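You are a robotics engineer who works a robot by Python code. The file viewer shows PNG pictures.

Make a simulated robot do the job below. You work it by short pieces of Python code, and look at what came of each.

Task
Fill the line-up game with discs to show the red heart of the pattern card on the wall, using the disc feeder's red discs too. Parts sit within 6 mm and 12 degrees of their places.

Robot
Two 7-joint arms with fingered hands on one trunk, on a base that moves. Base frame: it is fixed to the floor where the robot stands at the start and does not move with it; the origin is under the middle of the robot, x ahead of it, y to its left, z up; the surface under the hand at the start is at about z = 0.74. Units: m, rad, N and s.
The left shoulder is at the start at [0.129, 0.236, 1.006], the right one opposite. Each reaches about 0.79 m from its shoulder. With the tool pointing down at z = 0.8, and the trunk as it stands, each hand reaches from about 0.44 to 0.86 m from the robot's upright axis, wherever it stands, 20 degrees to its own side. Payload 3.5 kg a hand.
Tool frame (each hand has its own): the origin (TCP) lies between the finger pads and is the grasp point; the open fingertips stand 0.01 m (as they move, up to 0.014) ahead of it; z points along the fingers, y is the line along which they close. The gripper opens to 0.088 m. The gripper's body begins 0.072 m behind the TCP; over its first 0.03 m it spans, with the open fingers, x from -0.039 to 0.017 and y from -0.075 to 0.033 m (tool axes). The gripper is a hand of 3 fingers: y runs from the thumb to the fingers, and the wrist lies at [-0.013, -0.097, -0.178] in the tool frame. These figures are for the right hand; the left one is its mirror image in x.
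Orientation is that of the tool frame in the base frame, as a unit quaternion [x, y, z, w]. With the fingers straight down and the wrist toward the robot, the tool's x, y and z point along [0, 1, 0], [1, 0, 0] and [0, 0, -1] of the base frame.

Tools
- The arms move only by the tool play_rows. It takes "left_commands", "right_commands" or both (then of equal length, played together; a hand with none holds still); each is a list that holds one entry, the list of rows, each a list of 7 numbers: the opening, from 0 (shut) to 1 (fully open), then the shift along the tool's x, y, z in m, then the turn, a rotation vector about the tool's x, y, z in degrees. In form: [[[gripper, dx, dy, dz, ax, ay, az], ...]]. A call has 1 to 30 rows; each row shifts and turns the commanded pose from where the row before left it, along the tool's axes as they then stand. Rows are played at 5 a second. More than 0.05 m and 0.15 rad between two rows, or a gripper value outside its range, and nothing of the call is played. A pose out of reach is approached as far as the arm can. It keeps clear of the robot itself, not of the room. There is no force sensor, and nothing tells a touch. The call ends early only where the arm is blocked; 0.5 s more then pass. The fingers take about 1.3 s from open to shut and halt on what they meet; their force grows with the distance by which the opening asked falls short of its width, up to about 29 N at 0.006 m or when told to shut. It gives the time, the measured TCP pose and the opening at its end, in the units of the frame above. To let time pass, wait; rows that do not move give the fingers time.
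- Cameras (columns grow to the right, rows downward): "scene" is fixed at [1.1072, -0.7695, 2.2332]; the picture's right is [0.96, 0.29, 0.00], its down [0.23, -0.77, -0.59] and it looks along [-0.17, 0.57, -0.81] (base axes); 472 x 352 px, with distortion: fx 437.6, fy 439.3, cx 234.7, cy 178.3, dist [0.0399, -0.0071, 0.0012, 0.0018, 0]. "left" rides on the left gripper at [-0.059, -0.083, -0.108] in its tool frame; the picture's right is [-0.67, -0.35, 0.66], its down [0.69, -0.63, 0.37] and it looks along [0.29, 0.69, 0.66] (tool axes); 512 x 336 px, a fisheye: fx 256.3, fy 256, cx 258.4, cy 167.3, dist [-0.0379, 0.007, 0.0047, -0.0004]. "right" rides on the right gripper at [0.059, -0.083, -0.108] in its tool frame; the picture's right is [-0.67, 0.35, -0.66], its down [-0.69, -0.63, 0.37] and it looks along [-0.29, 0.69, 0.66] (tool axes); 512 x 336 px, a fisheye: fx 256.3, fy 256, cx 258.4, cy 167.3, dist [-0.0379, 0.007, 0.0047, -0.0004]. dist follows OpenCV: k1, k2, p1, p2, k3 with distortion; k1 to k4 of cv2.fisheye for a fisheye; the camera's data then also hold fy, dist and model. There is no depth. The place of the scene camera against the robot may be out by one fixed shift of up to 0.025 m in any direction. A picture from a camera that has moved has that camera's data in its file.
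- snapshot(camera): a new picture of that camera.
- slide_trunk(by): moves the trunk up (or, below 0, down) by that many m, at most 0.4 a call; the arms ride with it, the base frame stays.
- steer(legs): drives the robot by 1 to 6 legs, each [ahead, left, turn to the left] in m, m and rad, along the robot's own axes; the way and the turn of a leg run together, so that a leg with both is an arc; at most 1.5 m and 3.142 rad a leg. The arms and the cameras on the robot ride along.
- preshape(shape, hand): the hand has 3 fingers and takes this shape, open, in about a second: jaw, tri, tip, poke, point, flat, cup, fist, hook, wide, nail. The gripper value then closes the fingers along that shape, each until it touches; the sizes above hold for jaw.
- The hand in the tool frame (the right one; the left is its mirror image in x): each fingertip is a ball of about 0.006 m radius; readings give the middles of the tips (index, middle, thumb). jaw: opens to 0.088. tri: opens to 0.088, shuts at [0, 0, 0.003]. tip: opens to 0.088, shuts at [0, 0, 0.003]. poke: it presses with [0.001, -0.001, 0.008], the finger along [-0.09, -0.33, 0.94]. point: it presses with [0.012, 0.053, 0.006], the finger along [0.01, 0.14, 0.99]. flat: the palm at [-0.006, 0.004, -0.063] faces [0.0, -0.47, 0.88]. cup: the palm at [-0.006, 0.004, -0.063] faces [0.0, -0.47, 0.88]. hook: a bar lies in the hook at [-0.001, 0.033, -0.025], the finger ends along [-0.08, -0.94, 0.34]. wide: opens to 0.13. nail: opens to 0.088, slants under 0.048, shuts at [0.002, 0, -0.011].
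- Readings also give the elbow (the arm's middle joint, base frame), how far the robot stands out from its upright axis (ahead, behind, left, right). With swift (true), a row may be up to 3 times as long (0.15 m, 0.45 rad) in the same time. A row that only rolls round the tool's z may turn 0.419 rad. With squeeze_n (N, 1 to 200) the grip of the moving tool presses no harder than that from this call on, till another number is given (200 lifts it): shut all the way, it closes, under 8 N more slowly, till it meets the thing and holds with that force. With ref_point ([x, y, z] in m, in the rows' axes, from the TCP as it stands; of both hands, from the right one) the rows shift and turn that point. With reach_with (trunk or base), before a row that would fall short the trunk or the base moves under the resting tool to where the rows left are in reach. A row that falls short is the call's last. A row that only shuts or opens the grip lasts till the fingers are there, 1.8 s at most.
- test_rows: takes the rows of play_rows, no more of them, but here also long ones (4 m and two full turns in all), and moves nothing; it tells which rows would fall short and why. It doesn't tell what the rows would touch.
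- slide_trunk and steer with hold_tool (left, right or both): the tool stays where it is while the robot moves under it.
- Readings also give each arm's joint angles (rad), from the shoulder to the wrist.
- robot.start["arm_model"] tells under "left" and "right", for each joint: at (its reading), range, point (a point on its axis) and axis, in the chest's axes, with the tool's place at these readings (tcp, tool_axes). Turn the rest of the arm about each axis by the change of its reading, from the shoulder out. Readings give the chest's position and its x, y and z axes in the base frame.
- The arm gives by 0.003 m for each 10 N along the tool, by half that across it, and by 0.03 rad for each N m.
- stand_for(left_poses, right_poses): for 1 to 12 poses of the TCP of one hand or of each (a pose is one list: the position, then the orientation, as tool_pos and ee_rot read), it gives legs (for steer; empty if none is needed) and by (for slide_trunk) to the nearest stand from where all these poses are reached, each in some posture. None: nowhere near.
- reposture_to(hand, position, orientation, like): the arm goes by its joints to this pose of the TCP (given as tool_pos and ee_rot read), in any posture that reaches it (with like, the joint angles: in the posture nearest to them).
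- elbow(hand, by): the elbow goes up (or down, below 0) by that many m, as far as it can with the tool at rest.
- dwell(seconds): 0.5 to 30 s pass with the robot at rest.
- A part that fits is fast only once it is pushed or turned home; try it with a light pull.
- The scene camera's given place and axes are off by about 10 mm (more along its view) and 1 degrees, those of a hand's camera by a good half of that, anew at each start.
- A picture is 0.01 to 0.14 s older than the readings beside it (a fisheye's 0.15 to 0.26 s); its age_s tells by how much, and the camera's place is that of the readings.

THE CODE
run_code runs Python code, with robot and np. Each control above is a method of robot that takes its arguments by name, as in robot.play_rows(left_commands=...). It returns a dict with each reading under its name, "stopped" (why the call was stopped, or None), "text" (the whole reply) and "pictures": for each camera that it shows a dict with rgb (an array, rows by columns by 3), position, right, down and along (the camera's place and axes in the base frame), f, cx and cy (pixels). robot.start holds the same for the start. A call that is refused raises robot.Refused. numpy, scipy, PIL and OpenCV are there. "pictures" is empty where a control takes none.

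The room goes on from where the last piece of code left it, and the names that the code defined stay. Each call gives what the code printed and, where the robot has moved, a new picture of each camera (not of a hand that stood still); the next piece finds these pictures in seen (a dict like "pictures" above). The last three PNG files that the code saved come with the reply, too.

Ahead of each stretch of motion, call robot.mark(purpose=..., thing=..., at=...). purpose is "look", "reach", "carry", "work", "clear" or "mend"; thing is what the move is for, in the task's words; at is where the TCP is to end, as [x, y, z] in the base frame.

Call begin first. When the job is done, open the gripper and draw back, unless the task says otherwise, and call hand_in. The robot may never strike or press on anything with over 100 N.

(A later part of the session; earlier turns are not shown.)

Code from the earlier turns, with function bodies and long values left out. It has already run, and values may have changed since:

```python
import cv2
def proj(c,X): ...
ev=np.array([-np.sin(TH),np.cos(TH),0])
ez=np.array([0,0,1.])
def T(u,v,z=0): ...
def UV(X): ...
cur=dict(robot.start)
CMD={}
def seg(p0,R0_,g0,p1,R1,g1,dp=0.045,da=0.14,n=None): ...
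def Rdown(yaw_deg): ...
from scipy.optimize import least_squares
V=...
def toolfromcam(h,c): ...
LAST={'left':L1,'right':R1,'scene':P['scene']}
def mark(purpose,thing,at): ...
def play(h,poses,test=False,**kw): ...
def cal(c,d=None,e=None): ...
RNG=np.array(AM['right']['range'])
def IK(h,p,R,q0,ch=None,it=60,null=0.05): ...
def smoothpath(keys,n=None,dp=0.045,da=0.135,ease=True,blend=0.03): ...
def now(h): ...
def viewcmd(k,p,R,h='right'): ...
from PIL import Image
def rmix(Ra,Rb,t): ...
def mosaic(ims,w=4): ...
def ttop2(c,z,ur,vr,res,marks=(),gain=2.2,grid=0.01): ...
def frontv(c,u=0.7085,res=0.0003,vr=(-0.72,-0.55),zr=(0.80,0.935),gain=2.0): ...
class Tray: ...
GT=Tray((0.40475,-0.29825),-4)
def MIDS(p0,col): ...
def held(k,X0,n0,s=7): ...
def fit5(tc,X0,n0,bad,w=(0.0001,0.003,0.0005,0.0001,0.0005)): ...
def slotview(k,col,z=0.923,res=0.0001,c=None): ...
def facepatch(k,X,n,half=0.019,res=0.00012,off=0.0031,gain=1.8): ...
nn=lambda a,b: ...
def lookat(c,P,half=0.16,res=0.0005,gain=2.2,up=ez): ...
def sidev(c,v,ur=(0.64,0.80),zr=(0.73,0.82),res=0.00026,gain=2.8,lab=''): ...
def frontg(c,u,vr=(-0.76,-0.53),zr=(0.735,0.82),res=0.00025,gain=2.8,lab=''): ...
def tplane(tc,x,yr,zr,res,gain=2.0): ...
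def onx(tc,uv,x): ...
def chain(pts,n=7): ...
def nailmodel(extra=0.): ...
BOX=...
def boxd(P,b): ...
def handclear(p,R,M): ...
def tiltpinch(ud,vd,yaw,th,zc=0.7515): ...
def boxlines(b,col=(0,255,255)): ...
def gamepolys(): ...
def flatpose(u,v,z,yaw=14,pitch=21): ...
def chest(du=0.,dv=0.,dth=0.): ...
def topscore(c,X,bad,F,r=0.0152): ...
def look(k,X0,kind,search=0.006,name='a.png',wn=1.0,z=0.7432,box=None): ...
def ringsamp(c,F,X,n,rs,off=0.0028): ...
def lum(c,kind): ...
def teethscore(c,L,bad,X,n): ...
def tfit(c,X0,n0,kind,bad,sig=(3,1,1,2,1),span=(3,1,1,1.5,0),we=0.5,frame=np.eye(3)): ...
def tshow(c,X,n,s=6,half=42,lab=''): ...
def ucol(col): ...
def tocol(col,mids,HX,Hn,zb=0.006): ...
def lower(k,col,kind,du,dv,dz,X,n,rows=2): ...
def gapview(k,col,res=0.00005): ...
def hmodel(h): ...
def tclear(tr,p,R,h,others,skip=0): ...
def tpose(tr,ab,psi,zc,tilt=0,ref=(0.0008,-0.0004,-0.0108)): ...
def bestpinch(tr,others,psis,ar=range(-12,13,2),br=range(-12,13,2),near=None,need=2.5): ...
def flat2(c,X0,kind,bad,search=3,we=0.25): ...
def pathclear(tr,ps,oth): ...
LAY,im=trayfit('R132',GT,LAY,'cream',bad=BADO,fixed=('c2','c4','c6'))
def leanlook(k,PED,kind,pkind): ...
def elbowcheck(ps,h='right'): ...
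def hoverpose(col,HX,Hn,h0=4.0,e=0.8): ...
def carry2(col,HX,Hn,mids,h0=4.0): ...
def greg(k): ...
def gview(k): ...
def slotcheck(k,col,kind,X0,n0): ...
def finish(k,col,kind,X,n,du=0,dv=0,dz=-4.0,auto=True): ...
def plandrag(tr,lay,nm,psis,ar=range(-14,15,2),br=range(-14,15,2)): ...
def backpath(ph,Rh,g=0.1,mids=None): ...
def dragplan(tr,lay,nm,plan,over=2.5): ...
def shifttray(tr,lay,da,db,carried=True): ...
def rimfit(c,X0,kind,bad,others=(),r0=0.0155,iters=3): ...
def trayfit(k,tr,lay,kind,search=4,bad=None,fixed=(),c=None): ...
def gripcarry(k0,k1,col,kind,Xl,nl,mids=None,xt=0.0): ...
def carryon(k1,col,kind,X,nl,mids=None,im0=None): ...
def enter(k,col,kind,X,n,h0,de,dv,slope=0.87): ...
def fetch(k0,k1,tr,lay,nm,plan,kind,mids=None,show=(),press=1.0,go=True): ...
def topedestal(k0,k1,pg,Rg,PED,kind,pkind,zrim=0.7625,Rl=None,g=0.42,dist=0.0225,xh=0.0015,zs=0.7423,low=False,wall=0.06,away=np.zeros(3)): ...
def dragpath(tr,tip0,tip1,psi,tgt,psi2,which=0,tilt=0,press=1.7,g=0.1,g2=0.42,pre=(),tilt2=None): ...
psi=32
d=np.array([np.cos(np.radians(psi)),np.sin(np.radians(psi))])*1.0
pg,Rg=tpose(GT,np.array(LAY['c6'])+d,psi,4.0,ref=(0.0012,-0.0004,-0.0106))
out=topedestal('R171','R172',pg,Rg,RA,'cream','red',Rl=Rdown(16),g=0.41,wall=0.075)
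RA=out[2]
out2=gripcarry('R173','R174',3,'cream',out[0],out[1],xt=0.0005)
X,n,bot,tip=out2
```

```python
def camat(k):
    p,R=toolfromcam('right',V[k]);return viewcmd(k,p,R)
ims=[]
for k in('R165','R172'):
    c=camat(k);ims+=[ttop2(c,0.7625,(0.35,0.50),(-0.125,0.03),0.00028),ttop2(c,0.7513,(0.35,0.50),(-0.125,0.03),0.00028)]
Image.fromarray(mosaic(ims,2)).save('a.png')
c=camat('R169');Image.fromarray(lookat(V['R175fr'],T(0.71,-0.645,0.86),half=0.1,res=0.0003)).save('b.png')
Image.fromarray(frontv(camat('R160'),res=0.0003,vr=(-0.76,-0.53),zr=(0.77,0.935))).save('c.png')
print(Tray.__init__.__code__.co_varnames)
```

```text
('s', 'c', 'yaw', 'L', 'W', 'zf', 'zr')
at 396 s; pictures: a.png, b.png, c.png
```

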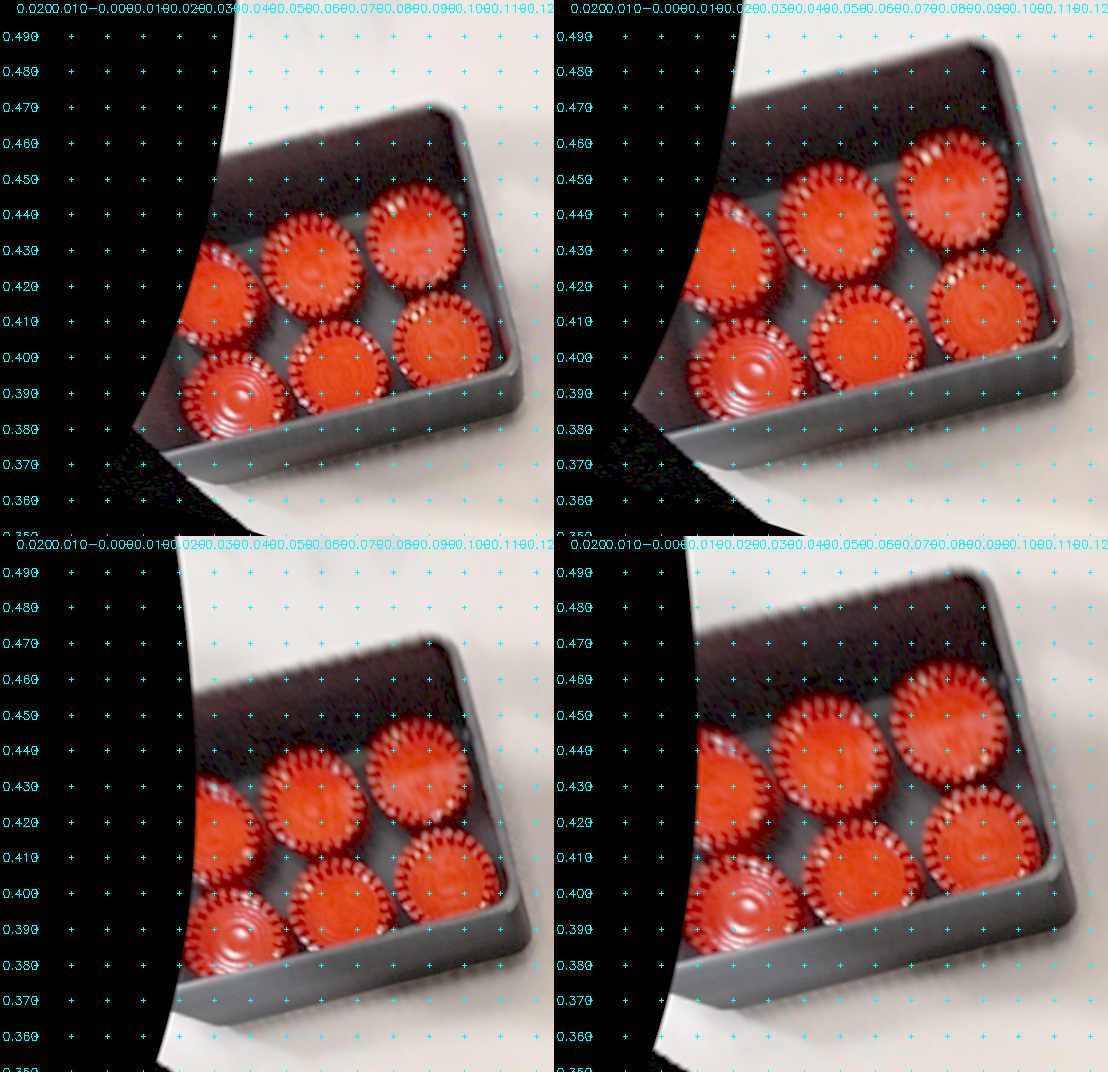

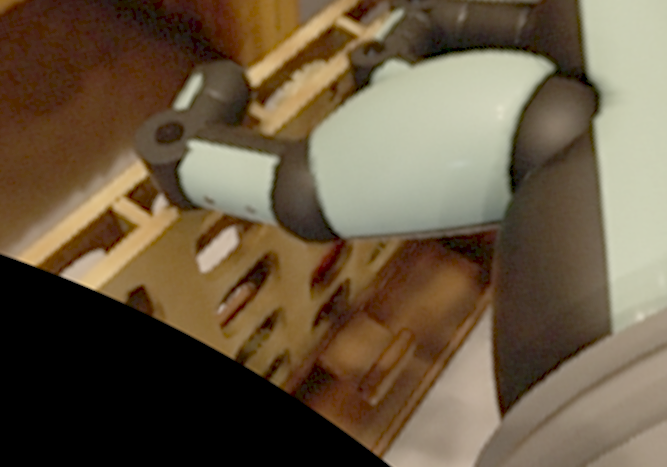

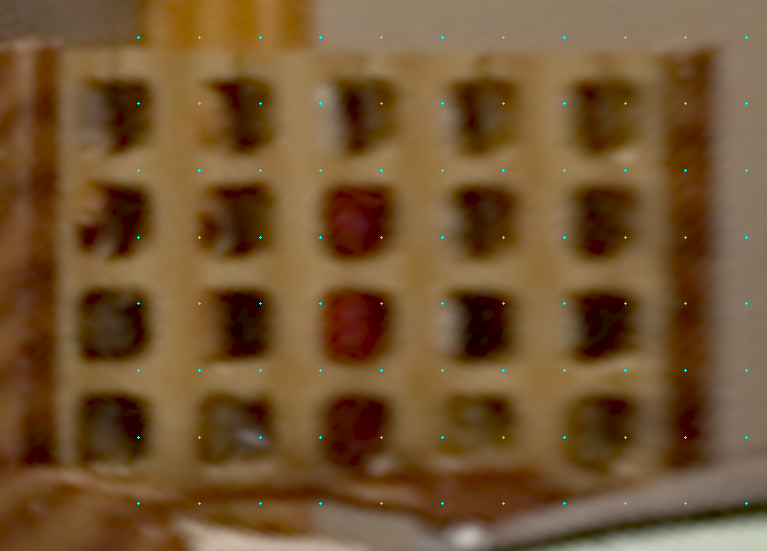

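```python
BT=Tray(np.array([0.420,-0.051]),105,0.109,0.073,0.7452,0.7625);BT0=(BT.c.copy(),BT.yaw)
P0=dict(t1=(0.447,-0.0815),t2=(0.4135,-0.0895),t3=(0.4375,-0.048),t4=(0.4035,-0.056),t5=(0.428,-0.0145),t6=(0.395,-0.0235))
LB={k:tuple(np.round(BT.ab(T(u,v,0.748)),1)) for k,(u,v) in P0.items()};print(LB)
ph,Rh=tpose(BT,(17.5,-17),-8,32)
BM=lambda:[(T(0.56,CMD['right'][0]@ev*0.6-0.19,0.905),0.25),(T(0.46,-0.38,0.85),0.55),(T(0.435,-0.17,0.815),0.9)]
print(np.degrees((CMD['right'][1].inv()*Rh).magnitude()))
ps=backpath(ph,Rh,0.2,BM())[:-1];print(len(ps));elbowcheck(ps);print(play('right',ps,test=True))
print(RNG, BOX)
q=np.array(cur['right_joint angles'])
for p,R,_ in ps:
    q,e,a,pts=IK('right',p,R,q,None,it=10,null=0.0);print(np.round(UV(p),3),np.round(q,2),np.round(UV(pts[3]),2),np.round(UV(pts[5]),2))
```

```text
{'t1': (np.float64(-36.4), np.float64(-18.2)), 't2': (np.float64(-35.5), np.float64(16.2)), 't3': (np.float64(-1.6), np.float64(-17.7)), 't4': (np.float64(-0.6), np.float64(17.2)), 't5': (np.float64(33.2), np.float64(-17.2)), 't6': (np.float64(33.0), np.float64(17.0))}
173.57229840805584
26
arm axis to table 0.084 at row 6 [ 0.27 -0.39  0.8 ] end elbow [ 0.21 -0.14  1.13] miss 0.2029 joint room 0.02
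right hand would fall short: row 10, 11, 12, 13, 14, 15, 16, 17, 18, 19, 20, 21, 22, 23, 24, 25 (row 10: the arm would meet the robot's body; short by 0.017 m and 0.07 rad; another posture of the arm reaches the last pose; with reach_with the robot looks for a place from which the rows are in reach)
right fingertips at the last pose, as now bent (base frame): [[0.35, 0.248, 0.778], [0.376, 0.231, 0.807], [0.387, 0.209, 0.779]]
[[-1.15192  2.96706]
 [-0.40143  2.56563]
 [-2.56563  2.56563]
 [ 0.03491  2.51327]
 [-2.86234  2.86234]
 [-2.86234  2.86234]
 [-3.00197  3.00197]] {'lip': (670, 674.5, -738, -554, 700, 754), 'lw': (670, 767, -554, -541, 700, 796), 'rw': (670, 767, -750, -738, 700, 796), 'board': (708, 730, -750, -541, 785, 923), 'strip': (681, 710, -660, -632, 785, 790), 'tab': (681, 687, -660, -632, 781, 802), 'table': (330, 1000, -800, 800, 600, 740)}
[ 0.718 -0.644  0.941] [ 1.17  0.75  0.    1.11  0.05 -1.15  2.55] [ 0.28 -0.53  0.88] [ 0.55 -0.54  0.98]
[ 0.702 -0.644  0.943] [ 1.17  0.7   0.07  1.18  0.05 -1.34  2.63] [ 0.28 -0.52  0.87] [ 0.54 -0.53  0.99]
[ 0.686 -0.644  0.944] [ 1.19  0.64  0.14  1.21  0.03 -1.5   2.72] [ 0.29 -0.5   0.87] [ 0.54 -0.51  1.  ]
[ 0.668 -0.641  0.943] [ 1.2   0.58  0.2   1.26  0.01 -1.67  2.8 ] [ 0.29 -0.48  0.86] [ 0.54 -0.5   1.01]
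[ 0.633 -0.622  0.932] [ 1.16  0.47  0.28  1.42 -0.01 -1.88  2.89] [ 0.29 -0.46  0.84] [ 0.52 -0.48  1.01]
[ 0.598 -0.6    0.919] [ 1.12  0.35  0.33  1.58 -0.04 -2.04  2.95] [ 0.28 -0.43  0.82] [ 0.49 -0.45  1.01]
[ 0.564 -0.575  0.906] [ 1.11  0.19  0.4   1.69 -0.15 -2.15  2.98] [ 0.27 -0.39  0.8 ] [ 0.47 -0.42  1.01]
[ 0.545 -0.547  0.897] [ 1.18  0.    0.5   1.72 -0.36 -2.16  2.98] [ 0.28 -0.33  0.81] [ 0.47 -0.4   1.01]
[ 0.53  -0.518  0.889] [ 1.29 -0.18  0.65  1.72 -0.6  -2.11  2.98] [ 0.27 -0.28  0.83] [ 0.47 -0.37  1.01]
[ 0.516 -0.49   0.881] [ 1.44 -0.35  0.87  1.72 -0.85 -2.02  2.98] [ 0.27 -0.22  0.86] [ 0.47 -0.35  1.02]
[ 0.501 -0.461  0.873] [ 1.62 -0.38  1.11  1.72 -1.04 -1.95  2.98] [ 0.28 -0.21  0.9 ] [ 0.48 -0.36  1.03]
[ 0.487 -0.433  0.865] [ 1.84 -0.38  1.4   1.74 -1.21 -1.89  2.98] [ 0.28 -0.19  0.95] [ 0.47 -0.39  1.05]
[ 0.472 -0.404  0.857] [ 2.1  -0.38  1.75  1.76 -1.35 -1.8   2.98] [ 0.28 -0.18  1.01] [ 0.47 -0.39  1.05]
[ 0.461 -0.376  0.85 ] [ 2.34 -0.38  2.09  1.74 -1.48 -1.71  2.98] [ 0.26 -0.16  1.06] [ 0.47 -0.35  1.05]
[ 0.456 -0.35   0.845] [ 2.5  -0.38  2.32  1.68 -1.55 -1.7   2.98] [ 0.24 -0.15  1.09] [ 0.48 -0.31  1.05]
[ 0.453 -0.324  0.841] [ 2.58 -0.38  2.47  1.64 -1.56 -1.72  2.98] [ 0.23 -0.14  1.1 ] [ 0.48 -0.28  1.04]
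[ 0.45  -0.298  0.836] [ 2.63 -0.38  2.55  1.6  -1.54 -1.77  2.98] [ 0.22 -0.14  1.11] [ 0.48 -0.25  1.04]
[ 0.447 -0.272  0.832] [ 2.65 -0.37  2.55  1.57 -1.48 -1.83  2.98] [ 0.22 -0.14  1.12] [ 0.48 -0.24  1.06]
[ 0.444 -0.246  0.828] [ 2.67 -0.35  2.55  1.54 -1.43 -1.87  2.98] [ 0.22 -0.15  1.13] [ 0.48 -0.24  1.07]
[ 0.441 -0.22   0.823] [ 2.7  -0.34  2.55  1.52 -1.39 -1.9   2.98] [ 0.22 -0.15  1.13] [ 0.49 -0.24  1.09]
[ 0.438 -0.194  0.819] [ 2.72 -0.32  2.55  1.5  -1.35 -1.92  2.98] [ 0.21 -0.15  1.14] [ 0.49 -0.24  1.11]
[ 0.435 -0.16   0.814] [ 2.75 -0.32  2.55  1.47 -1.31 -1.94  2.98] [ 0.21 -0.15  1.15] [ 0.48 -0.23  1.12]
[ 0.434 -0.117  0.808] [ 2.78 -0.33  2.55  1.41 -1.28 -1.95  2.98] [ 0.2  -0.15  1.15] [ 0.48 -0.2   1.14]
[ 0.433 -0.073  0.802] [ 2.79 -0.34  2.55  1.31 -1.25 -1.99  2.98] [ 0.2  -0.14  1.15] [ 0.49 -0.18  1.16]
[ 0.433 -0.033  0.787] [ 2.76 -0.34  2.55  1.2  -1.22 -2.02  2.98] [ 0.2  -0.14  1.15] [ 0.49 -0.15  1.16]
[ 0.433 -0.029  0.766] [ 2.71 -0.36  2.55  1.17 -1.19 -2.    2.98] [ 0.21 -0.14  1.13] [ 0.5  -0.14  1.13]
at 397 s; pictures: scene
```

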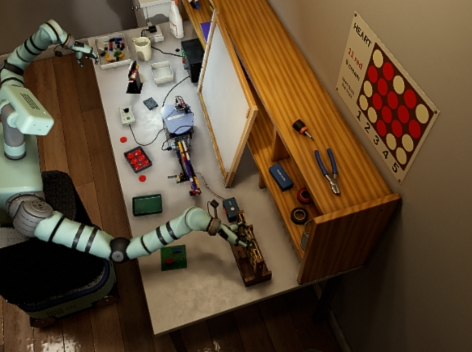

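```python
def backpath2(ph,Rh,g):
    p0,R0,g0=now('right');P=np.array([ph[0],ph[1],0.]);Rm=Rdown(30);v0=p0@ev
    keys=[(p0,R0,g0),(p0+T(-0.008,0,0.012),R0,g0),(p0+T(-0.06,0,0.015),rmix(R0,Rm,0.15),g0),(T(0.56,v0*0.6-0.19,0.905),rmix(R0,Rm,0.48),g),(T(0.46,-0.39,0.855),rmix(R0,Rm,0.92),g),
          (T(0.44,-0.25,0.835),rmix(Rm,Rh,0.35),g),(P+0.812*ez+T(0,-0.03,0),rmix(Rm,Rh,0.93),g),(P+(ph[2]+0.02)*ez,Rh,g),(ph,Rh,g)]
    return smoothpath(keys,blend=0.04,da=0.14)
ps=backpath2(ph,Rh,0.2);print(len(ps));elbowcheck(ps);print(play('right',ps,test=True))
def qshow(ps,step=2):
    q=np.array(cur['right_joint angles'])
    for i,(p,R,_) in enumerate(ps):
        q,e,a,pts=IK('right',p,R,q,None,it=10,null=0.0)
        if i%step==0 or i==len(ps)-1: print(np.round(UV(p),3),np.round(q,2),np.round(UV(pts[3]),2),np.round(UV(pts[5]),2))
qshow(ps)
```

```text
27
arm axis to table 0.151 at row 0 [ 0.27 -0.54  0.88] end elbow [ 0.33 -0.38  0.89] miss 0.0000 joint room 0.36
every row is in reach
right fingertips at the last pose, as now bent (base frame): [[0.35, 0.247, 0.778], [0.376, 0.231, 0.807], [0.388, 0.208, 0.779]]
[ 0.716 -0.644  0.941] [ 1.13  0.79 -0.02  1.14  0.1  -1.1   2.47] [ 0.27 -0.54  0.88] [ 0.54 -0.55  0.98]
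[ 0.674 -0.643  0.944] [ 0.94  0.96 -0.    1.4   0.39 -1.05  2.2 ] [ 0.22 -0.59  0.88] [ 0.49 -0.58  0.99]
[ 0.635 -0.623  0.933] [ 0.75  1.13 -0.01  1.58  0.61 -0.96  2.  ] [ 0.17 -0.63  0.89] [ 0.44 -0.59  0.98]
[ 0.596 -0.599  0.918] [ 0.58  1.31 -0.02  1.71  0.8  -0.82  1.8 ] [ 0.13 -0.66  0.92] [ 0.4  -0.6   0.99]
[ 0.559 -0.571  0.904] [ 0.42  1.51 -0.02  1.82  0.98 -0.66  1.59] [ 0.1  -0.68  0.97] [ 0.38 -0.6   0.99]
[ 0.531 -0.523  0.891] [ 0.44  1.66 -0.13  1.92  1.13 -0.6   1.39] [ 0.1  -0.68  1.01] [ 0.37 -0.57  1.  ]
[ 0.505 -0.473  0.877] [ 0.61  1.69 -0.29  2.02  1.32 -0.69  1.14] [ 0.11 -0.67  1.03] [ 0.36 -0.53  1.01]
[ 0.478 -0.423  0.864] [ 0.82  1.61 -0.41  2.11  1.49 -0.94  0.98] [ 0.14 -0.67  1.01] [ 0.36 -0.49  1.02]
[ 0.457 -0.366  0.852] [ 1.02  1.45 -0.54  2.15  1.59 -1.2   0.89] [ 0.18 -0.65  0.99] [ 0.37 -0.44  1.02]
[ 0.447 -0.298  0.842] [ 1.18  1.24 -0.65  2.13  1.66 -1.33  0.76] [ 0.23 -0.62  0.96] [ 0.38 -0.38  1.02]
[ 0.439 -0.226  0.832] [ 1.31  1.03 -0.76  2.04  1.72 -1.42  0.61] [ 0.28 -0.57  0.94] [ 0.4  -0.32  1.01]
[ 0.436 -0.149  0.823] [ 1.4   0.79 -0.83  1.87  1.78 -1.45  0.39] [ 0.31 -0.5   0.92] [ 0.42 -0.25  1.  ]
[ 0.433 -0.071  0.811] [ 1.49  0.53 -0.88  1.61  1.86 -1.48  0.11] [ 0.33 -0.42  0.92] [ 0.45 -0.17  0.99]
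[ 0.433 -0.029  0.766] [ 1.47  0.37 -0.91  1.41  1.83 -1.45 -0.1 ] [ 0.33 -0.38  0.89] [ 0.46 -0.12  0.94]
at 397 s; pictures: scene
```

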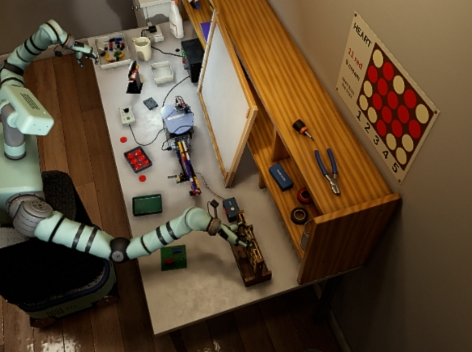

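```python
ps=ps+[ps[-1]]
mark('reach','red discs in the black tray',ph);play('right',ps,squeeze_n=9);V['R176']=LAST['right'];print(cur['right_fingertips'])
out,im=trayfit('R176',BT,LB,'redT',search=0);Image.fromarray(im).save('a.png')
```

```text
right cmd [ 0.4326 -0.0292  0.7664] cam [ 0.6 -2.9 -0.6] rd [ 0.4 -0.4  1.2] deg [-0.14  0.19  0.1 ] open 0.0182 q [ 1.48  0.39 -0.92  1.44  1.85 -1.45 -0.08] elb [ 0.33 -0.38  0.9 ] t 403.7
[[0.0027, 0.0147, -0.0101], [-0.0069, -0.0034, -0.0387], [0.0011, -0.0153, -0.012]]
{'t1': (-32.6, -22.0), 't2': (-31.9, 13.1), 't3': (1.6, -20.9), 't4': (2.9, 13.6), 't5': (38.1, -21.6), 't6': (37.8, 14.4)}
at 404 s; pictures: scene, right, a.png
```

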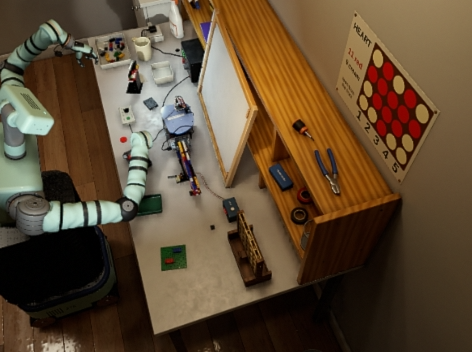

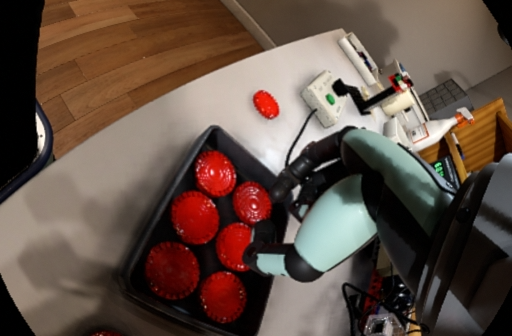

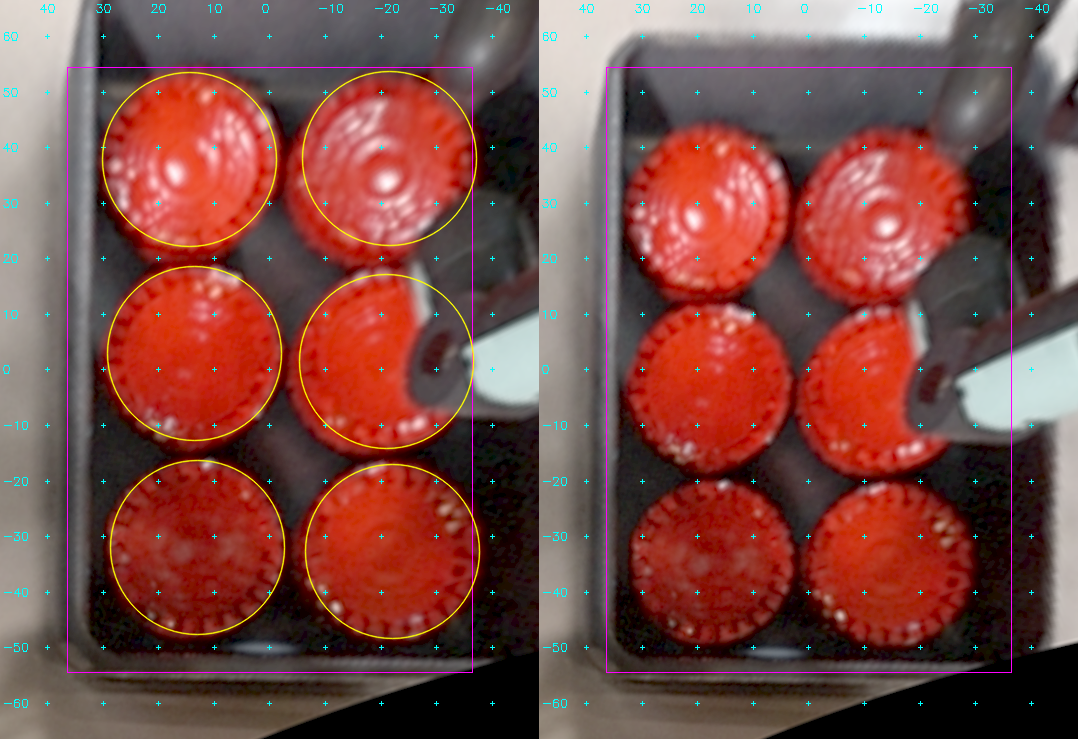

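```python
LB.update(out);shifttray(BT,LB,2.7,-3.9,carried=False);BT.W=0.075;BT.L=0.1095;BT0=(BT.c.copy(),BT.yaw);print(BT.c,{k:np.round(v,1).tolist() for k,v in LB.items()})
L2=dict(LB);L2.update(t3=(-1,-10),t4=(0,21.5),t5=(38.7,-10),t6=(35,21.5))
oth=[v for k,v in L2.items() if k!='t3']
for psi in(-36,-33,-30,-27,-24,-21):
    print(psi,tclear(BT,*tpose(BT,L2['t3'],psi,5.8),23.6,oth))
```

```text
[ 0.4230683  -0.04738261] {'t1': [-35.3, -18.1], 't2': [-34.6, 17.0], 't3': [-1.1, -17.0], 't4': [0.2, 17.5], 't5': [35.4, -17.7], 't6': [35.1, 18.3]}
-36 [-1.3, 4.8, -4.0, 5.3, 1.4, 26.7]
-33 [-0.5, 3.6, -3.8, 6.5, 0.0, 25.5]
-30 [0.4, 2.3, -3.6, 7.7, -1.2, 24.3]
-27 [1.3, 0.9, -3.5, 8.8, -2.4, 22.9]
-24 [2.3, -0.4, -3.3, 10.0, -3.2, 21.5]
-21 [3.3, -1.7, -2.7, 11.1, -4.0, 20.1]
at 404 s; pictures: none, as the robot has not moved
```

```python
ref=(0.0018,-0.0003,-0.011);z=12.0
P_=lambda ab,zc,g,psi=-3:tpose(BT,ab,psi,zc,0,ref)+(g,)
a0=np.array([17.2,-17.5]);a1=np.array([17.8,-7.5])
ps=smoothpath([now('right'),P_(a0,z+5,0.2)],dp=0.012,da=0.1,blend=0.004,ease=False)+[P_(a0,z,0.2),P_(a0,z-1.8,0.2),P_(a0+(a1-a0)*0.3,z-1.8,0.24),P_(a0+(a1-a0)*0.7,z-1.8,0.275),P_(a1,z-1.8,0.275),P_(a1,z-1.8,0.275),P_(a1,z+3,0.275)]
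ph,Rh=tpose(BT,(-2.5,-9.5),-30,z+4)
ps+=seg(ps[-1][0],ps[-1][1],0.275,ph,Rh,0.39,dp=0.012,da=0.12)+[(ph,Rh,0.39)]*2
print(pathclear(BT,ps,[]));elbowcheck(ps)
```

```text
[13.1, 6.6, 3.9, 2.9, 1.2, -0.3, -0.5, -0.5, 2.3, 5.4, 9.2, 8.4, 7.2, 7.2, 7.2]
arm axis to table 0.143 at row 6 [ 0.33 -0.37  0.88] end elbow [ 0.32 -0.41  0.88] miss 0.0000 joint room 0.73
at 404 s; pictures: none, as the robot has not moved
```

```python
a0=np.array([15.2,-17.5]);a1=np.array([16.0,-7.5])
ps=smoothpath([now('right'),P_(a0,z+5,0.2)],dp=0.012,da=0.1,blend=0.004,ease=False)+[P_(a0,z,0.2),P_(a0,z-1.8,0.2),P_(a0+(a1-a0)*0.3,z-1.8,0.24),P_(a0+(a1-a0)*0.7,z-1.8,0.275),P_(a1,z-1.8,0.275),P_(a1,z-1.8,0.275),P_(a1,z+3,0.275)]
ps+=seg(ps[-1][0],ps[-1][1],0.275,ph,Rh,0.39,dp=0.012,da=0.12)+[(ph,Rh,0.39)]*2
print(pathclear(BT,ps,[]))
mark('work','shift two red discs in the tray to make room for the fingers',ps[-9][0]);play('right',ps);V['R177']=LAST['right'];print(cur['right_fingertips'])
out,im=trayfit('R177',BT,L2,'redT',search=0);Image.fromarray(im).save('a.png')
```

```text
[13.7, 8.2, 4.8, 3.7, 2.9, 1.3, 1.1, 1.1, 3.6, 6.5, 10.0, 8.4, 7.2, 7.2, 7.2]
right cmd [ 0.4338 -0.0472  0.7504] cam [-0.3 -2.4 -1.4] rd [0.3 0.2 0. ] deg [-0.3  0.2 -0.1] open 0.034 q [ 1.4   0.47 -0.96  1.64  1.51 -1.36  0.39] elb [ 0.32 -0.41  0.88] t 406.9
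[[0.0015, 0.0223, -0.0102], [-0.0069, -0.0034, -0.0387], [0.0011, -0.0234, -0.0129]]
{'t1': (-34.8, -17.7), 't2': (-33.2, 18.7), 't3': (1.3, -14.4), 't4': (1.6, 18.3), 't5': (40.0, -9.4), 't6': (37.2, 21.0)}
at 407 s; pictures: scene, right, a.png
```

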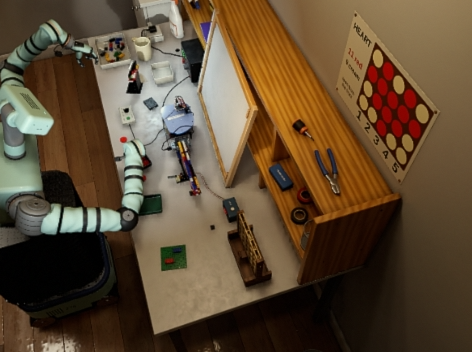

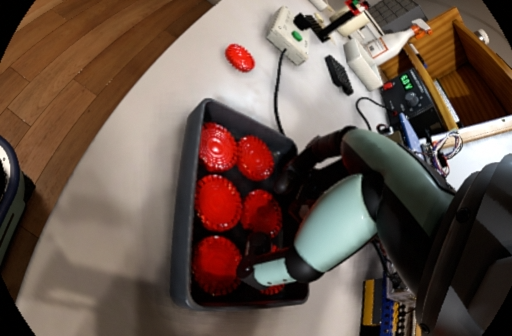

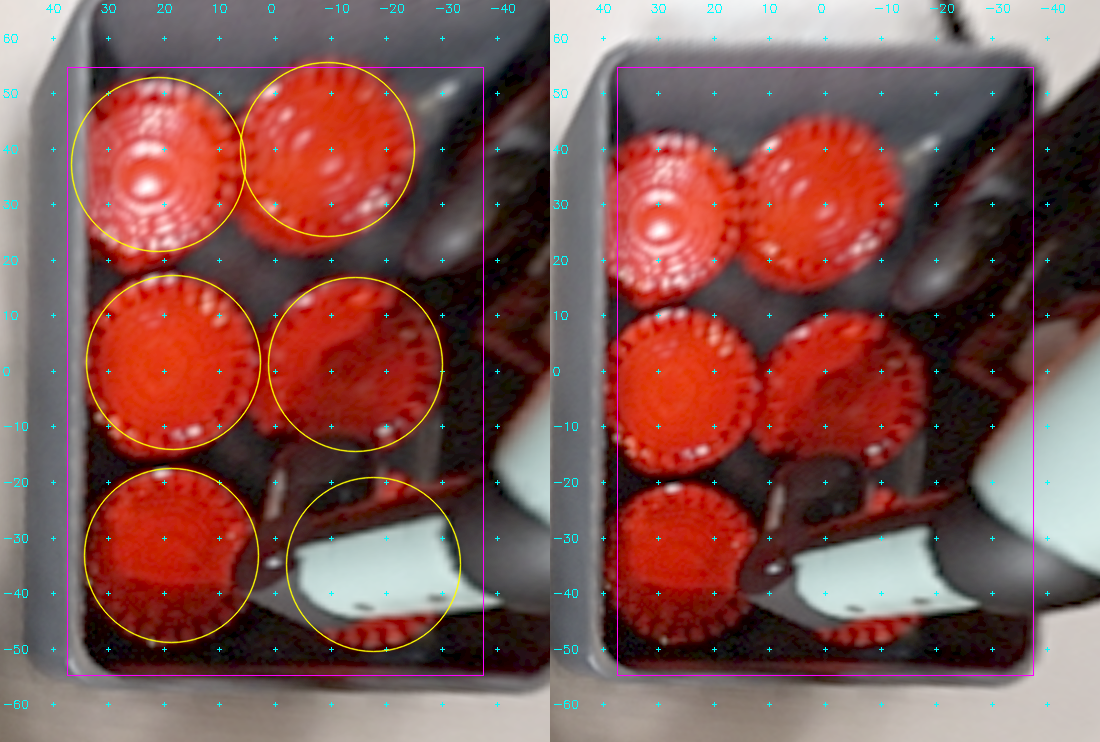

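```python
LB.update(out);shifttray(BT,LB,1.5,1.5,carried=False)
ps=dragpath(BT,(6,-18.5),(5,-9.5),-30,(-1.5,-10),-30,0,1.5,press=1.5,g=0.39,g2=0.39)
print(pathclear(BT,ps,[]),[tclear(BT,p,R,23,[LB['t1'],LB['t2'],LB['t5']])[1:] for p,R,g in ps][2:6],len(ps))
mark('work','shift a red disc in the tray to make room for the fingers',ps[-7][0]);play('right',ps);V['R178']=LAST['right'];print(cur['right_fingertips'])
L2=dict(LB);L2.update(t3=(-1,-10),t4=(0,21.5))
out,im=trayfit('R178',BT,L2,'redT',search=0);Image.fromarray(im).save('a.png')
```

```text
[5.4, 1.1, -0.2, -0.3, -0.5, -0.8, -0.8, 3.2, 6.3, 6.5, 6.5, 6.5] [[3.5, 0.6, 9.1], [4.5, 0.6, 8.8], [7.1, 0.6, 8.3], [11.2, 0.6, 8.1]] 12
right cmd [ 0.4322 -0.045   0.7499] cam [ 0.5 -1.5 -0.4] rd [0.1 0.2 2. ] deg [-0.55  0.3  -0.19] open 0.0341 q [ 1.41  0.46 -0.96  1.64  1.52 -1.36  0.4 ] elb [ 0.32 -0.41  0.88] t 409.3
[[0.0015, 0.0223, -0.0102], [-0.0069, -0.0034, -0.0387], [0.0011, -0.0234, -0.0129]]
{'t1': (-36.9, -17.0), 't2': (-35.6, 19.4), 't3': (-0.2, -8.2), 't4': (-1.2, 23.6), 't5': (37.9, -8.9), 't6': (34.7, 21.9)}
at 409 s; pictures: scene, a.png
```

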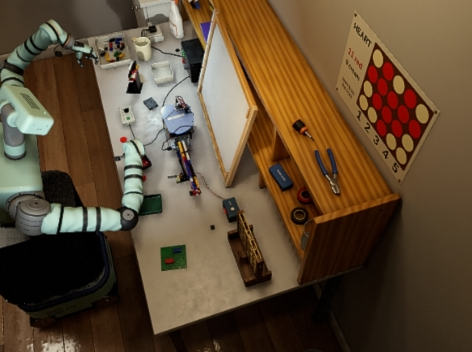

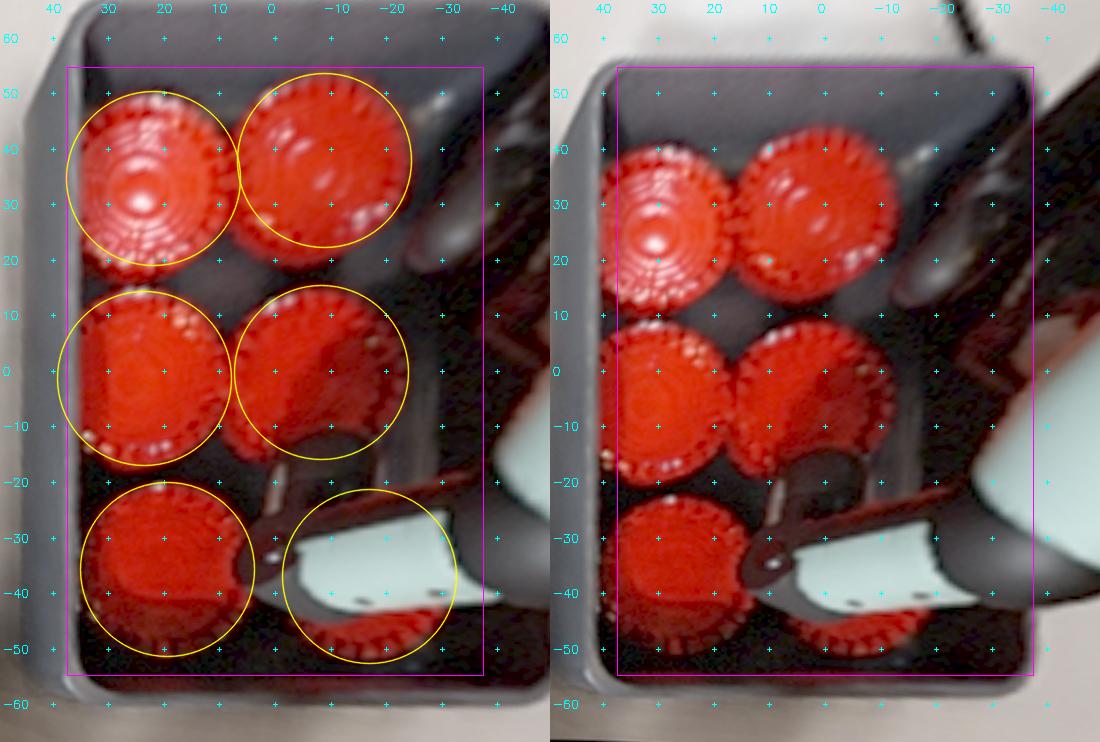

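```python
LB.update(out);shifttray(BT,LB,-1,2.3,carried=False);print({k:np.round(v,1).tolist() for k,v in LB.items()},UV(RA))
oth=[v for k,v in LB.items() if k!='t3']
for psi in(-36,-33,-30,-27): print(psi,tclear(BT,*tpose(BT,LB['t3'],psi,5.8),23.2,oth))
ims=[]
for k in('R165','R172','R163'):
    c=camat(k);ims+=[ttop2(c,0.742,(0.40,0.60),(-0.25,-0.08),0.0005),ttop2(c,0.765,(0.40,0.60),(-0.25,-0.08),0.0005)]
Image.fromarray(mosaic(ims[::2]+ims[1::2],3)).save('a.png')
```

```text
{'t1': [-35.9, -19.3], 't2': [-34.6, 17.1], 't3': [0.8, -10.5], 't4': [-0.2, 21.3], 't5': [38.9, -11.2], 't6': [35.7, 19.6]} [ 0.42160251 -0.14958784  0.7432    ]
-36 [-1.8, 6.8, -3.4, 4.1, -0.1, 24.9]
-33 [-1.0, 5.4, -3.3, 5.2, -1.4, 23.7]
-30 [-0.1, 4.1, -3.1, 6.4, -2.5, 22.5]
-27 [0.8, 2.8, -2.7, 7.6, -3.4, 21.2]
at 409 s; pictures: a.png
```

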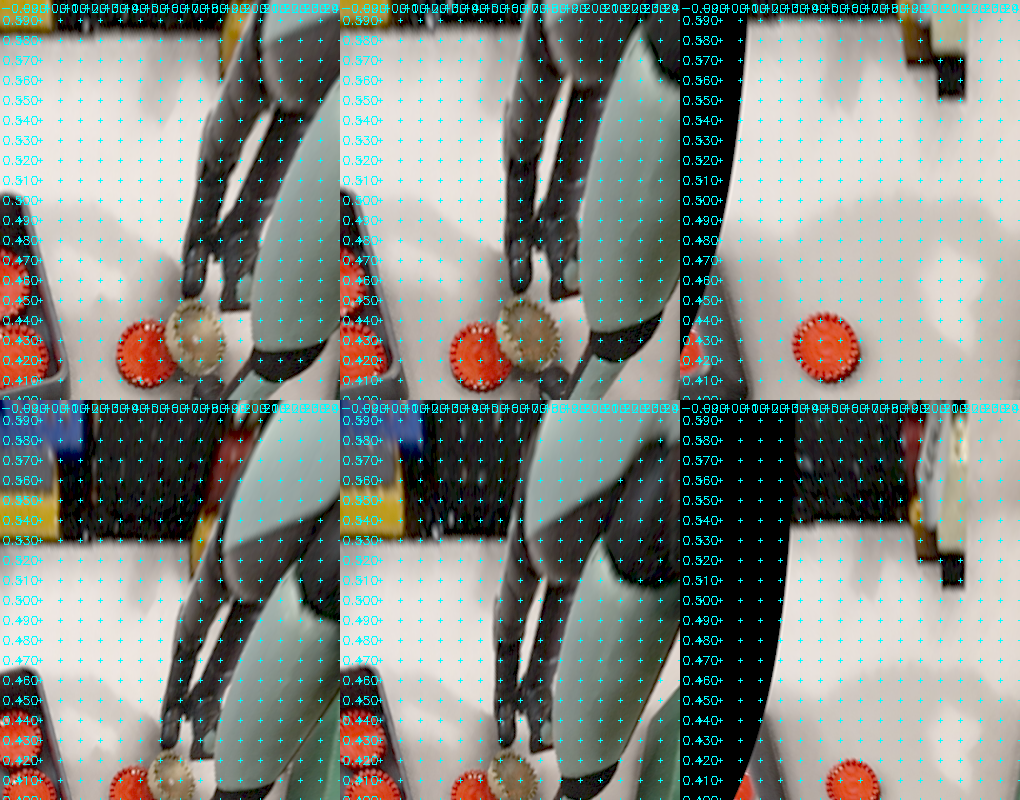

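```python
s=seen['scene'];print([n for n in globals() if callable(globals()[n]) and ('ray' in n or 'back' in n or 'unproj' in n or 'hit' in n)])
try: sc=cal(dict(s,hand='scene'))
except Exception as e: print(e);sc=s
for z in(0.74,0.76,0.78,0.80,0.83,0.86):
    r_=least_squares(lambda x:proj(s,T(x[0],x[1],z))[0]-[167.6,176.6],[0.5,-0.2]).x;print(z,np.round(r_,3))
print(proj(s,RA),proj(s,T(0.55,-0.215,0.745)))
Image.fromarray(cv2.resize(s['rgb'][150:210,130:210],None,fx=10,fy=10,interpolation=cv2.INTER_CUBIC)).save('a.png')
Image.fromarray(np.hstack([lookat(camat(k),T(0.53,-0.18,0.78),half=0.08,res=0.0004) for k in('R160','R170','R172')])).save('b.png')
```

```text
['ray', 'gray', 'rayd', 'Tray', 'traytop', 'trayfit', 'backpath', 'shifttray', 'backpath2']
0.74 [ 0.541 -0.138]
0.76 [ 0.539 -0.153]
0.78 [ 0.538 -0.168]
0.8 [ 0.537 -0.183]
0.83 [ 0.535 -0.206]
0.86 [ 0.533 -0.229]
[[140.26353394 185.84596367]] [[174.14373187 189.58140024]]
at 409 s; pictures: a.png, b.png
```

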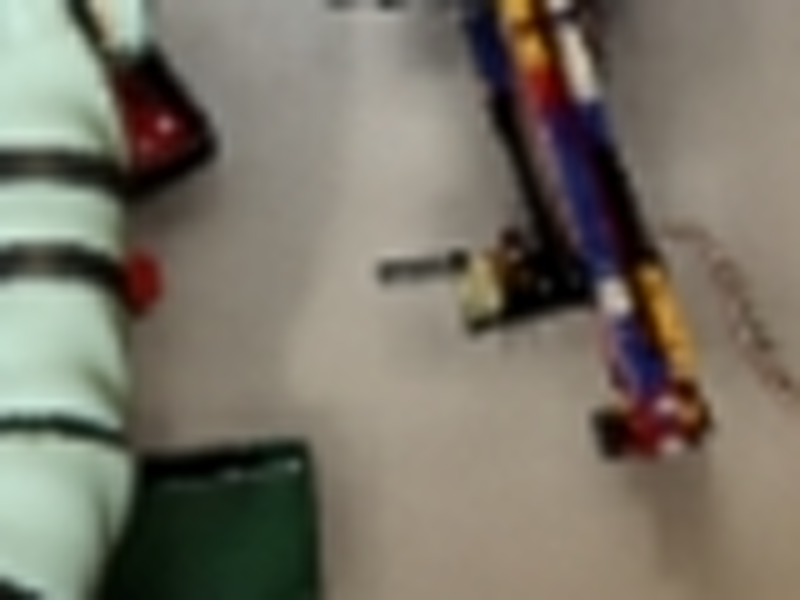

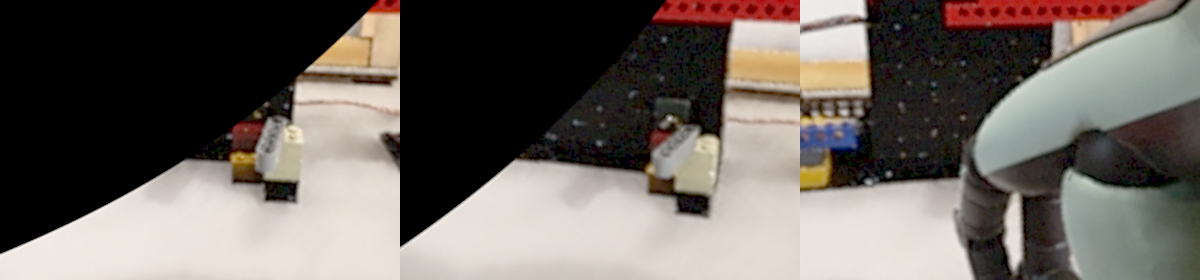

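```python
pg,Rg=tpose(BT,np.array(LB['t3'])+(-0.8,0.3),-33,4.0,ref=(0.0012,-0.0004,-0.0106))
out=topedestal('R179','R180',pg,Rg,RA,'red','red',Rl=Rdown(58),g=0.385,wall=0.08)
```

```text
right cmd [ 0.4304 -0.0452  0.7386] cam [-0.6 -2.1  2.2] rd [-0.2 -0.4  4.8] deg [-0.1   0.28  0.18] open 0.0276 q [ 1.39  0.46 -0.97  1.65  1.46 -1.34  0.46] elb [ 0.32 -0.41  0.88] t 411.3
[[0.0016, 0.019, -0.0115], [-0.0069, -0.0033, -0.0431], [0.0017, -0.0214, -0.0123]]
right cmd [ 0.4417 -0.1617  0.7364] cam [ 1.2 -1.4 -0.9] rd [ 1.8 -1.1  0.9] deg [-0.4   0.15  0.31] open 0.0399 q [ 1.23  0.78 -0.9   1.92  1.4  -1.33  0.64] elb [ 0.29 -0.51  0.88] t 414.7
[[0.0004, 0.0259, -0.0093], [-0.0062, -0.0031, -0.04], [0.0012, -0.0264, -0.011]]
az 181.7 L 22.4
stand [25.5 -0.3 -6.8] lean [  1.7   0.4 -11. ] [ 0.27 -0.01  0.96] teeth [  1.5  -0.6 -10.8] [ 0.29 -0.01  0.96] 0.37
at 415 s; pictures: scene, right, a.png
```

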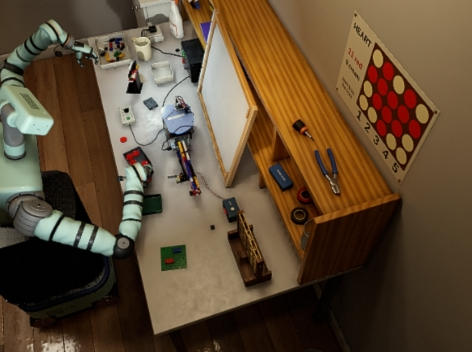

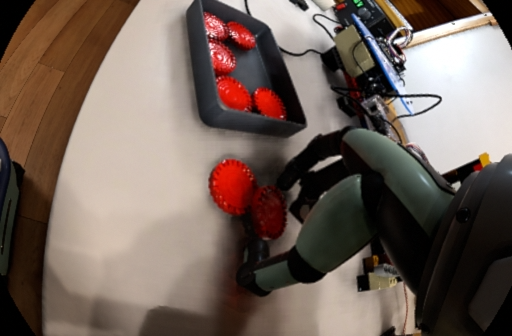

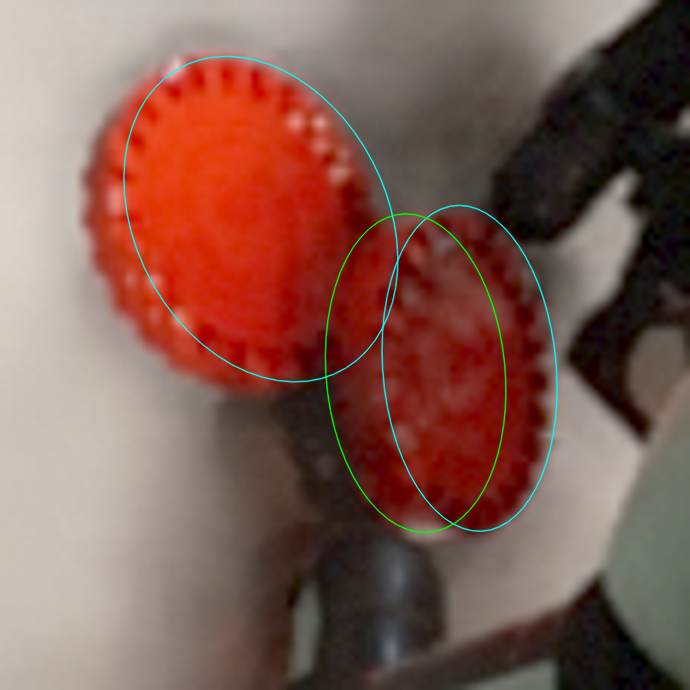

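```python
RA=out[2];LB.pop('t3');print(UV(RA))
HX=np.array([-0.001,-0.0002,-0.0098]);Hn=nn(0.25,-0.02)
ps,p1,R1=carry2(2,HX,Hn,MIDS(CMD['right'][0],2),h0=5.5);elbowcheck(ps);print(len(ps),UV(p1));print(play('right',ps,test=True));qshow(ps)
print(np.round([UV(R.apply([0,0,1])) for _,R,_ in ps[::3]],2),np.round([UV(R.apply([1,0,0])) for _,R,_ in ps[::3]],2))
```

```text
[ 0.41993284 -0.14842352  0.7432    ]
arm axis to table 0.108 at row 21 [ 0.25 -0.5   0.81] end elbow [ 0.29 -0.47  0.85] miss 0.0000 joint room 0.36
27 [ 0.72393207 -0.6079942   0.94243455]
every row is in reach
right fingertips at the last pose, as now bent (base frame): [[0.95, -0.099, 0.947], [0.908, -0.092, 0.947], [0.919, -0.056, 0.948]]
[ 0.442 -0.162  0.758] [ 1.26  0.79 -0.89  1.93  1.44 -1.36  0.66] [ 0.29 -0.51  0.89] [ 0.4  -0.25  0.94]
[ 0.447 -0.238  0.796] [ 1.11  1.05 -0.71  2.09  1.45 -1.22  0.69] [ 0.24 -0.59  0.91] [ 0.38 -0.34  0.96]
[ 0.452 -0.322  0.819] [ 0.85  1.32 -0.47  2.15  1.48 -0.95  0.62] [ 0.17 -0.64  0.93] [ 0.36 -0.43  0.97]
[ 0.464 -0.384  0.839] [ 0.56  1.47 -0.25  2.13  1.44 -0.66  0.64] [ 0.12 -0.67  0.96] [ 0.35 -0.49  0.96]
[ 0.48  -0.425  0.855] [ 0.35  1.47 -0.05  2.1   1.27 -0.53  0.84] [ 0.09 -0.68  0.96] [ 0.34 -0.53  0.96]
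[ 0.496 -0.467  0.871] [ 0.23  1.34  0.13  2.07  1.11 -0.55  1.05] [ 0.07 -0.67  0.92] [ 0.33 -0.55  0.95]
[ 0.512 -0.508  0.887] [ 0.23  1.18  0.24  2.03  0.98 -0.65  1.24] [ 0.06 -0.66  0.88] [ 0.33 -0.57  0.95]
[ 0.535 -0.539  0.904] [ 0.34  1.01  0.29  2.    0.82 -0.81  1.45] [ 0.08 -0.63  0.84] [ 0.34 -0.57  0.95]
[ 0.565 -0.557  0.924] [ 0.51  0.85  0.3   1.95  0.64 -1.    1.67] [ 0.12 -0.6   0.81] [ 0.36 -0.56  0.96]
[ 0.595 -0.576  0.943] [ 0.68  0.71  0.31  1.87  0.45 -1.16  1.85] [ 0.17 -0.56  0.79] [ 0.4  -0.54  0.97]
[ 0.628 -0.595  0.961] [ 0.87  0.6   0.33  1.73  0.24 -1.26  2.02] [ 0.22 -0.52  0.8 ] [ 0.44 -0.53  0.99]
[ 0.699 -0.607  0.965] [ 1.14  0.52  0.3   1.33 -0.09 -1.18  2.26] [ 0.28 -0.48  0.84] [ 0.52 -0.51  1.  ]
[ 0.721 -0.608  0.945] [ 1.18  0.52  0.27  1.18 -0.18 -1.09  2.32] [ 0.29 -0.47  0.85] [ 0.55 -0.51  0.98]
[ 0.724 -0.608  0.942] [ 1.19  0.53  0.26  1.16 -0.19 -1.07  2.33] [ 0.29 -0.47  0.85] [ 0.55 -0.51  0.97]
[[ 0.    0.   -1.  ]
 [ 0.08  0.18 -0.98]
 [ 0.22  0.35 -0.91]
 [ 0.4   0.45 -0.8 ]
 [ 0.59  0.47 -0.66]
 [ 0.76  0.41 -0.51]
 [ 0.89  0.26 -0.38]
 [ 0.96  0.06 -0.27]
 [ 0.97 -0.02 -0.25]] [[-0.85  0.53  0.  ]
 [-0.69  0.72  0.08]
 [-0.47  0.85  0.21]
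 [-0.23  0.89  0.39]
 [-0.01  0.82  0.58]
 [ 0.16  0.64  0.75]
 [ 0.26  0.39  0.88]
 [ 0.27  0.1   0.96]
 [ 0.25 -0.    0.97]]
at 415 s; pictures: scene
```

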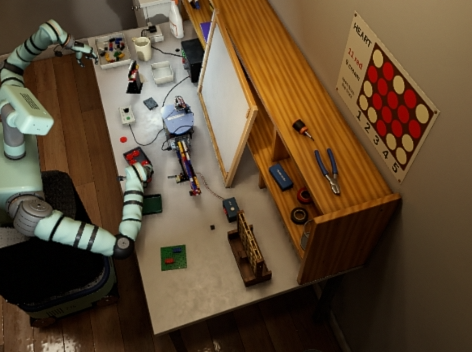

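```python
out2=gripcarry('R181','R182',2,'red',out[0],out[1],xt=0.0003)
```

```text
right cmd [ 0.4409 -0.1604  0.7364] cam [ 1.1 -1.8 -0.9] rd [ 1.5 -2.2  1.8] deg [-0.34  0.12  0.31] open 0.0259 q [ 1.22  0.77 -0.89  1.92  1.39 -1.35  0.64] elb [ 0.29 -0.51  0.87] t 416.5
gripped [ -0.4   0.4 -10. ] [ 0.27 -0.    0.96] [[0.0028, 0.0188, -0.0099], [-0.0075, -0.0023, -0.0449], [0.0022, -0.0211, -0.0113]] off -2.9
arm axis to table 0.105 at row 21 [ 0.25 -0.49  0.81] end elbow [ 0.29 -0.47  0.85] miss 0.0000 joint room 0.36
right cmd [ 0.7241 -0.6081  0.943 ] cam [ 2.3  0.1 -0.2] rd [ 2.6 -0.2  1.5] deg [-0.34  0.17  0.09] open 0.027 q [ 1.2   0.51  0.3   1.17 -0.21 -1.08  2.3 ] elb [ 0.29 -0.47  0.86] t 422.2
R182 disc [-1.1  0.6 -9.6] [ 0.29 -0.02  0.96] tips [[2.1, 18.8, -9.6], [1.2, -22.4, -12.1]] | vs slot: bottom [-3.1 -1.4  5.6] tips [-4.2  1.2 24.2] n [ 1.   -0.    0.04] tcp-cmd [ 0.9 -1.2 -0.1] 22 [-1.4 -0.  -0.5]
lands at 1.9
at 422 s; pictures: scene, right, a.png
```

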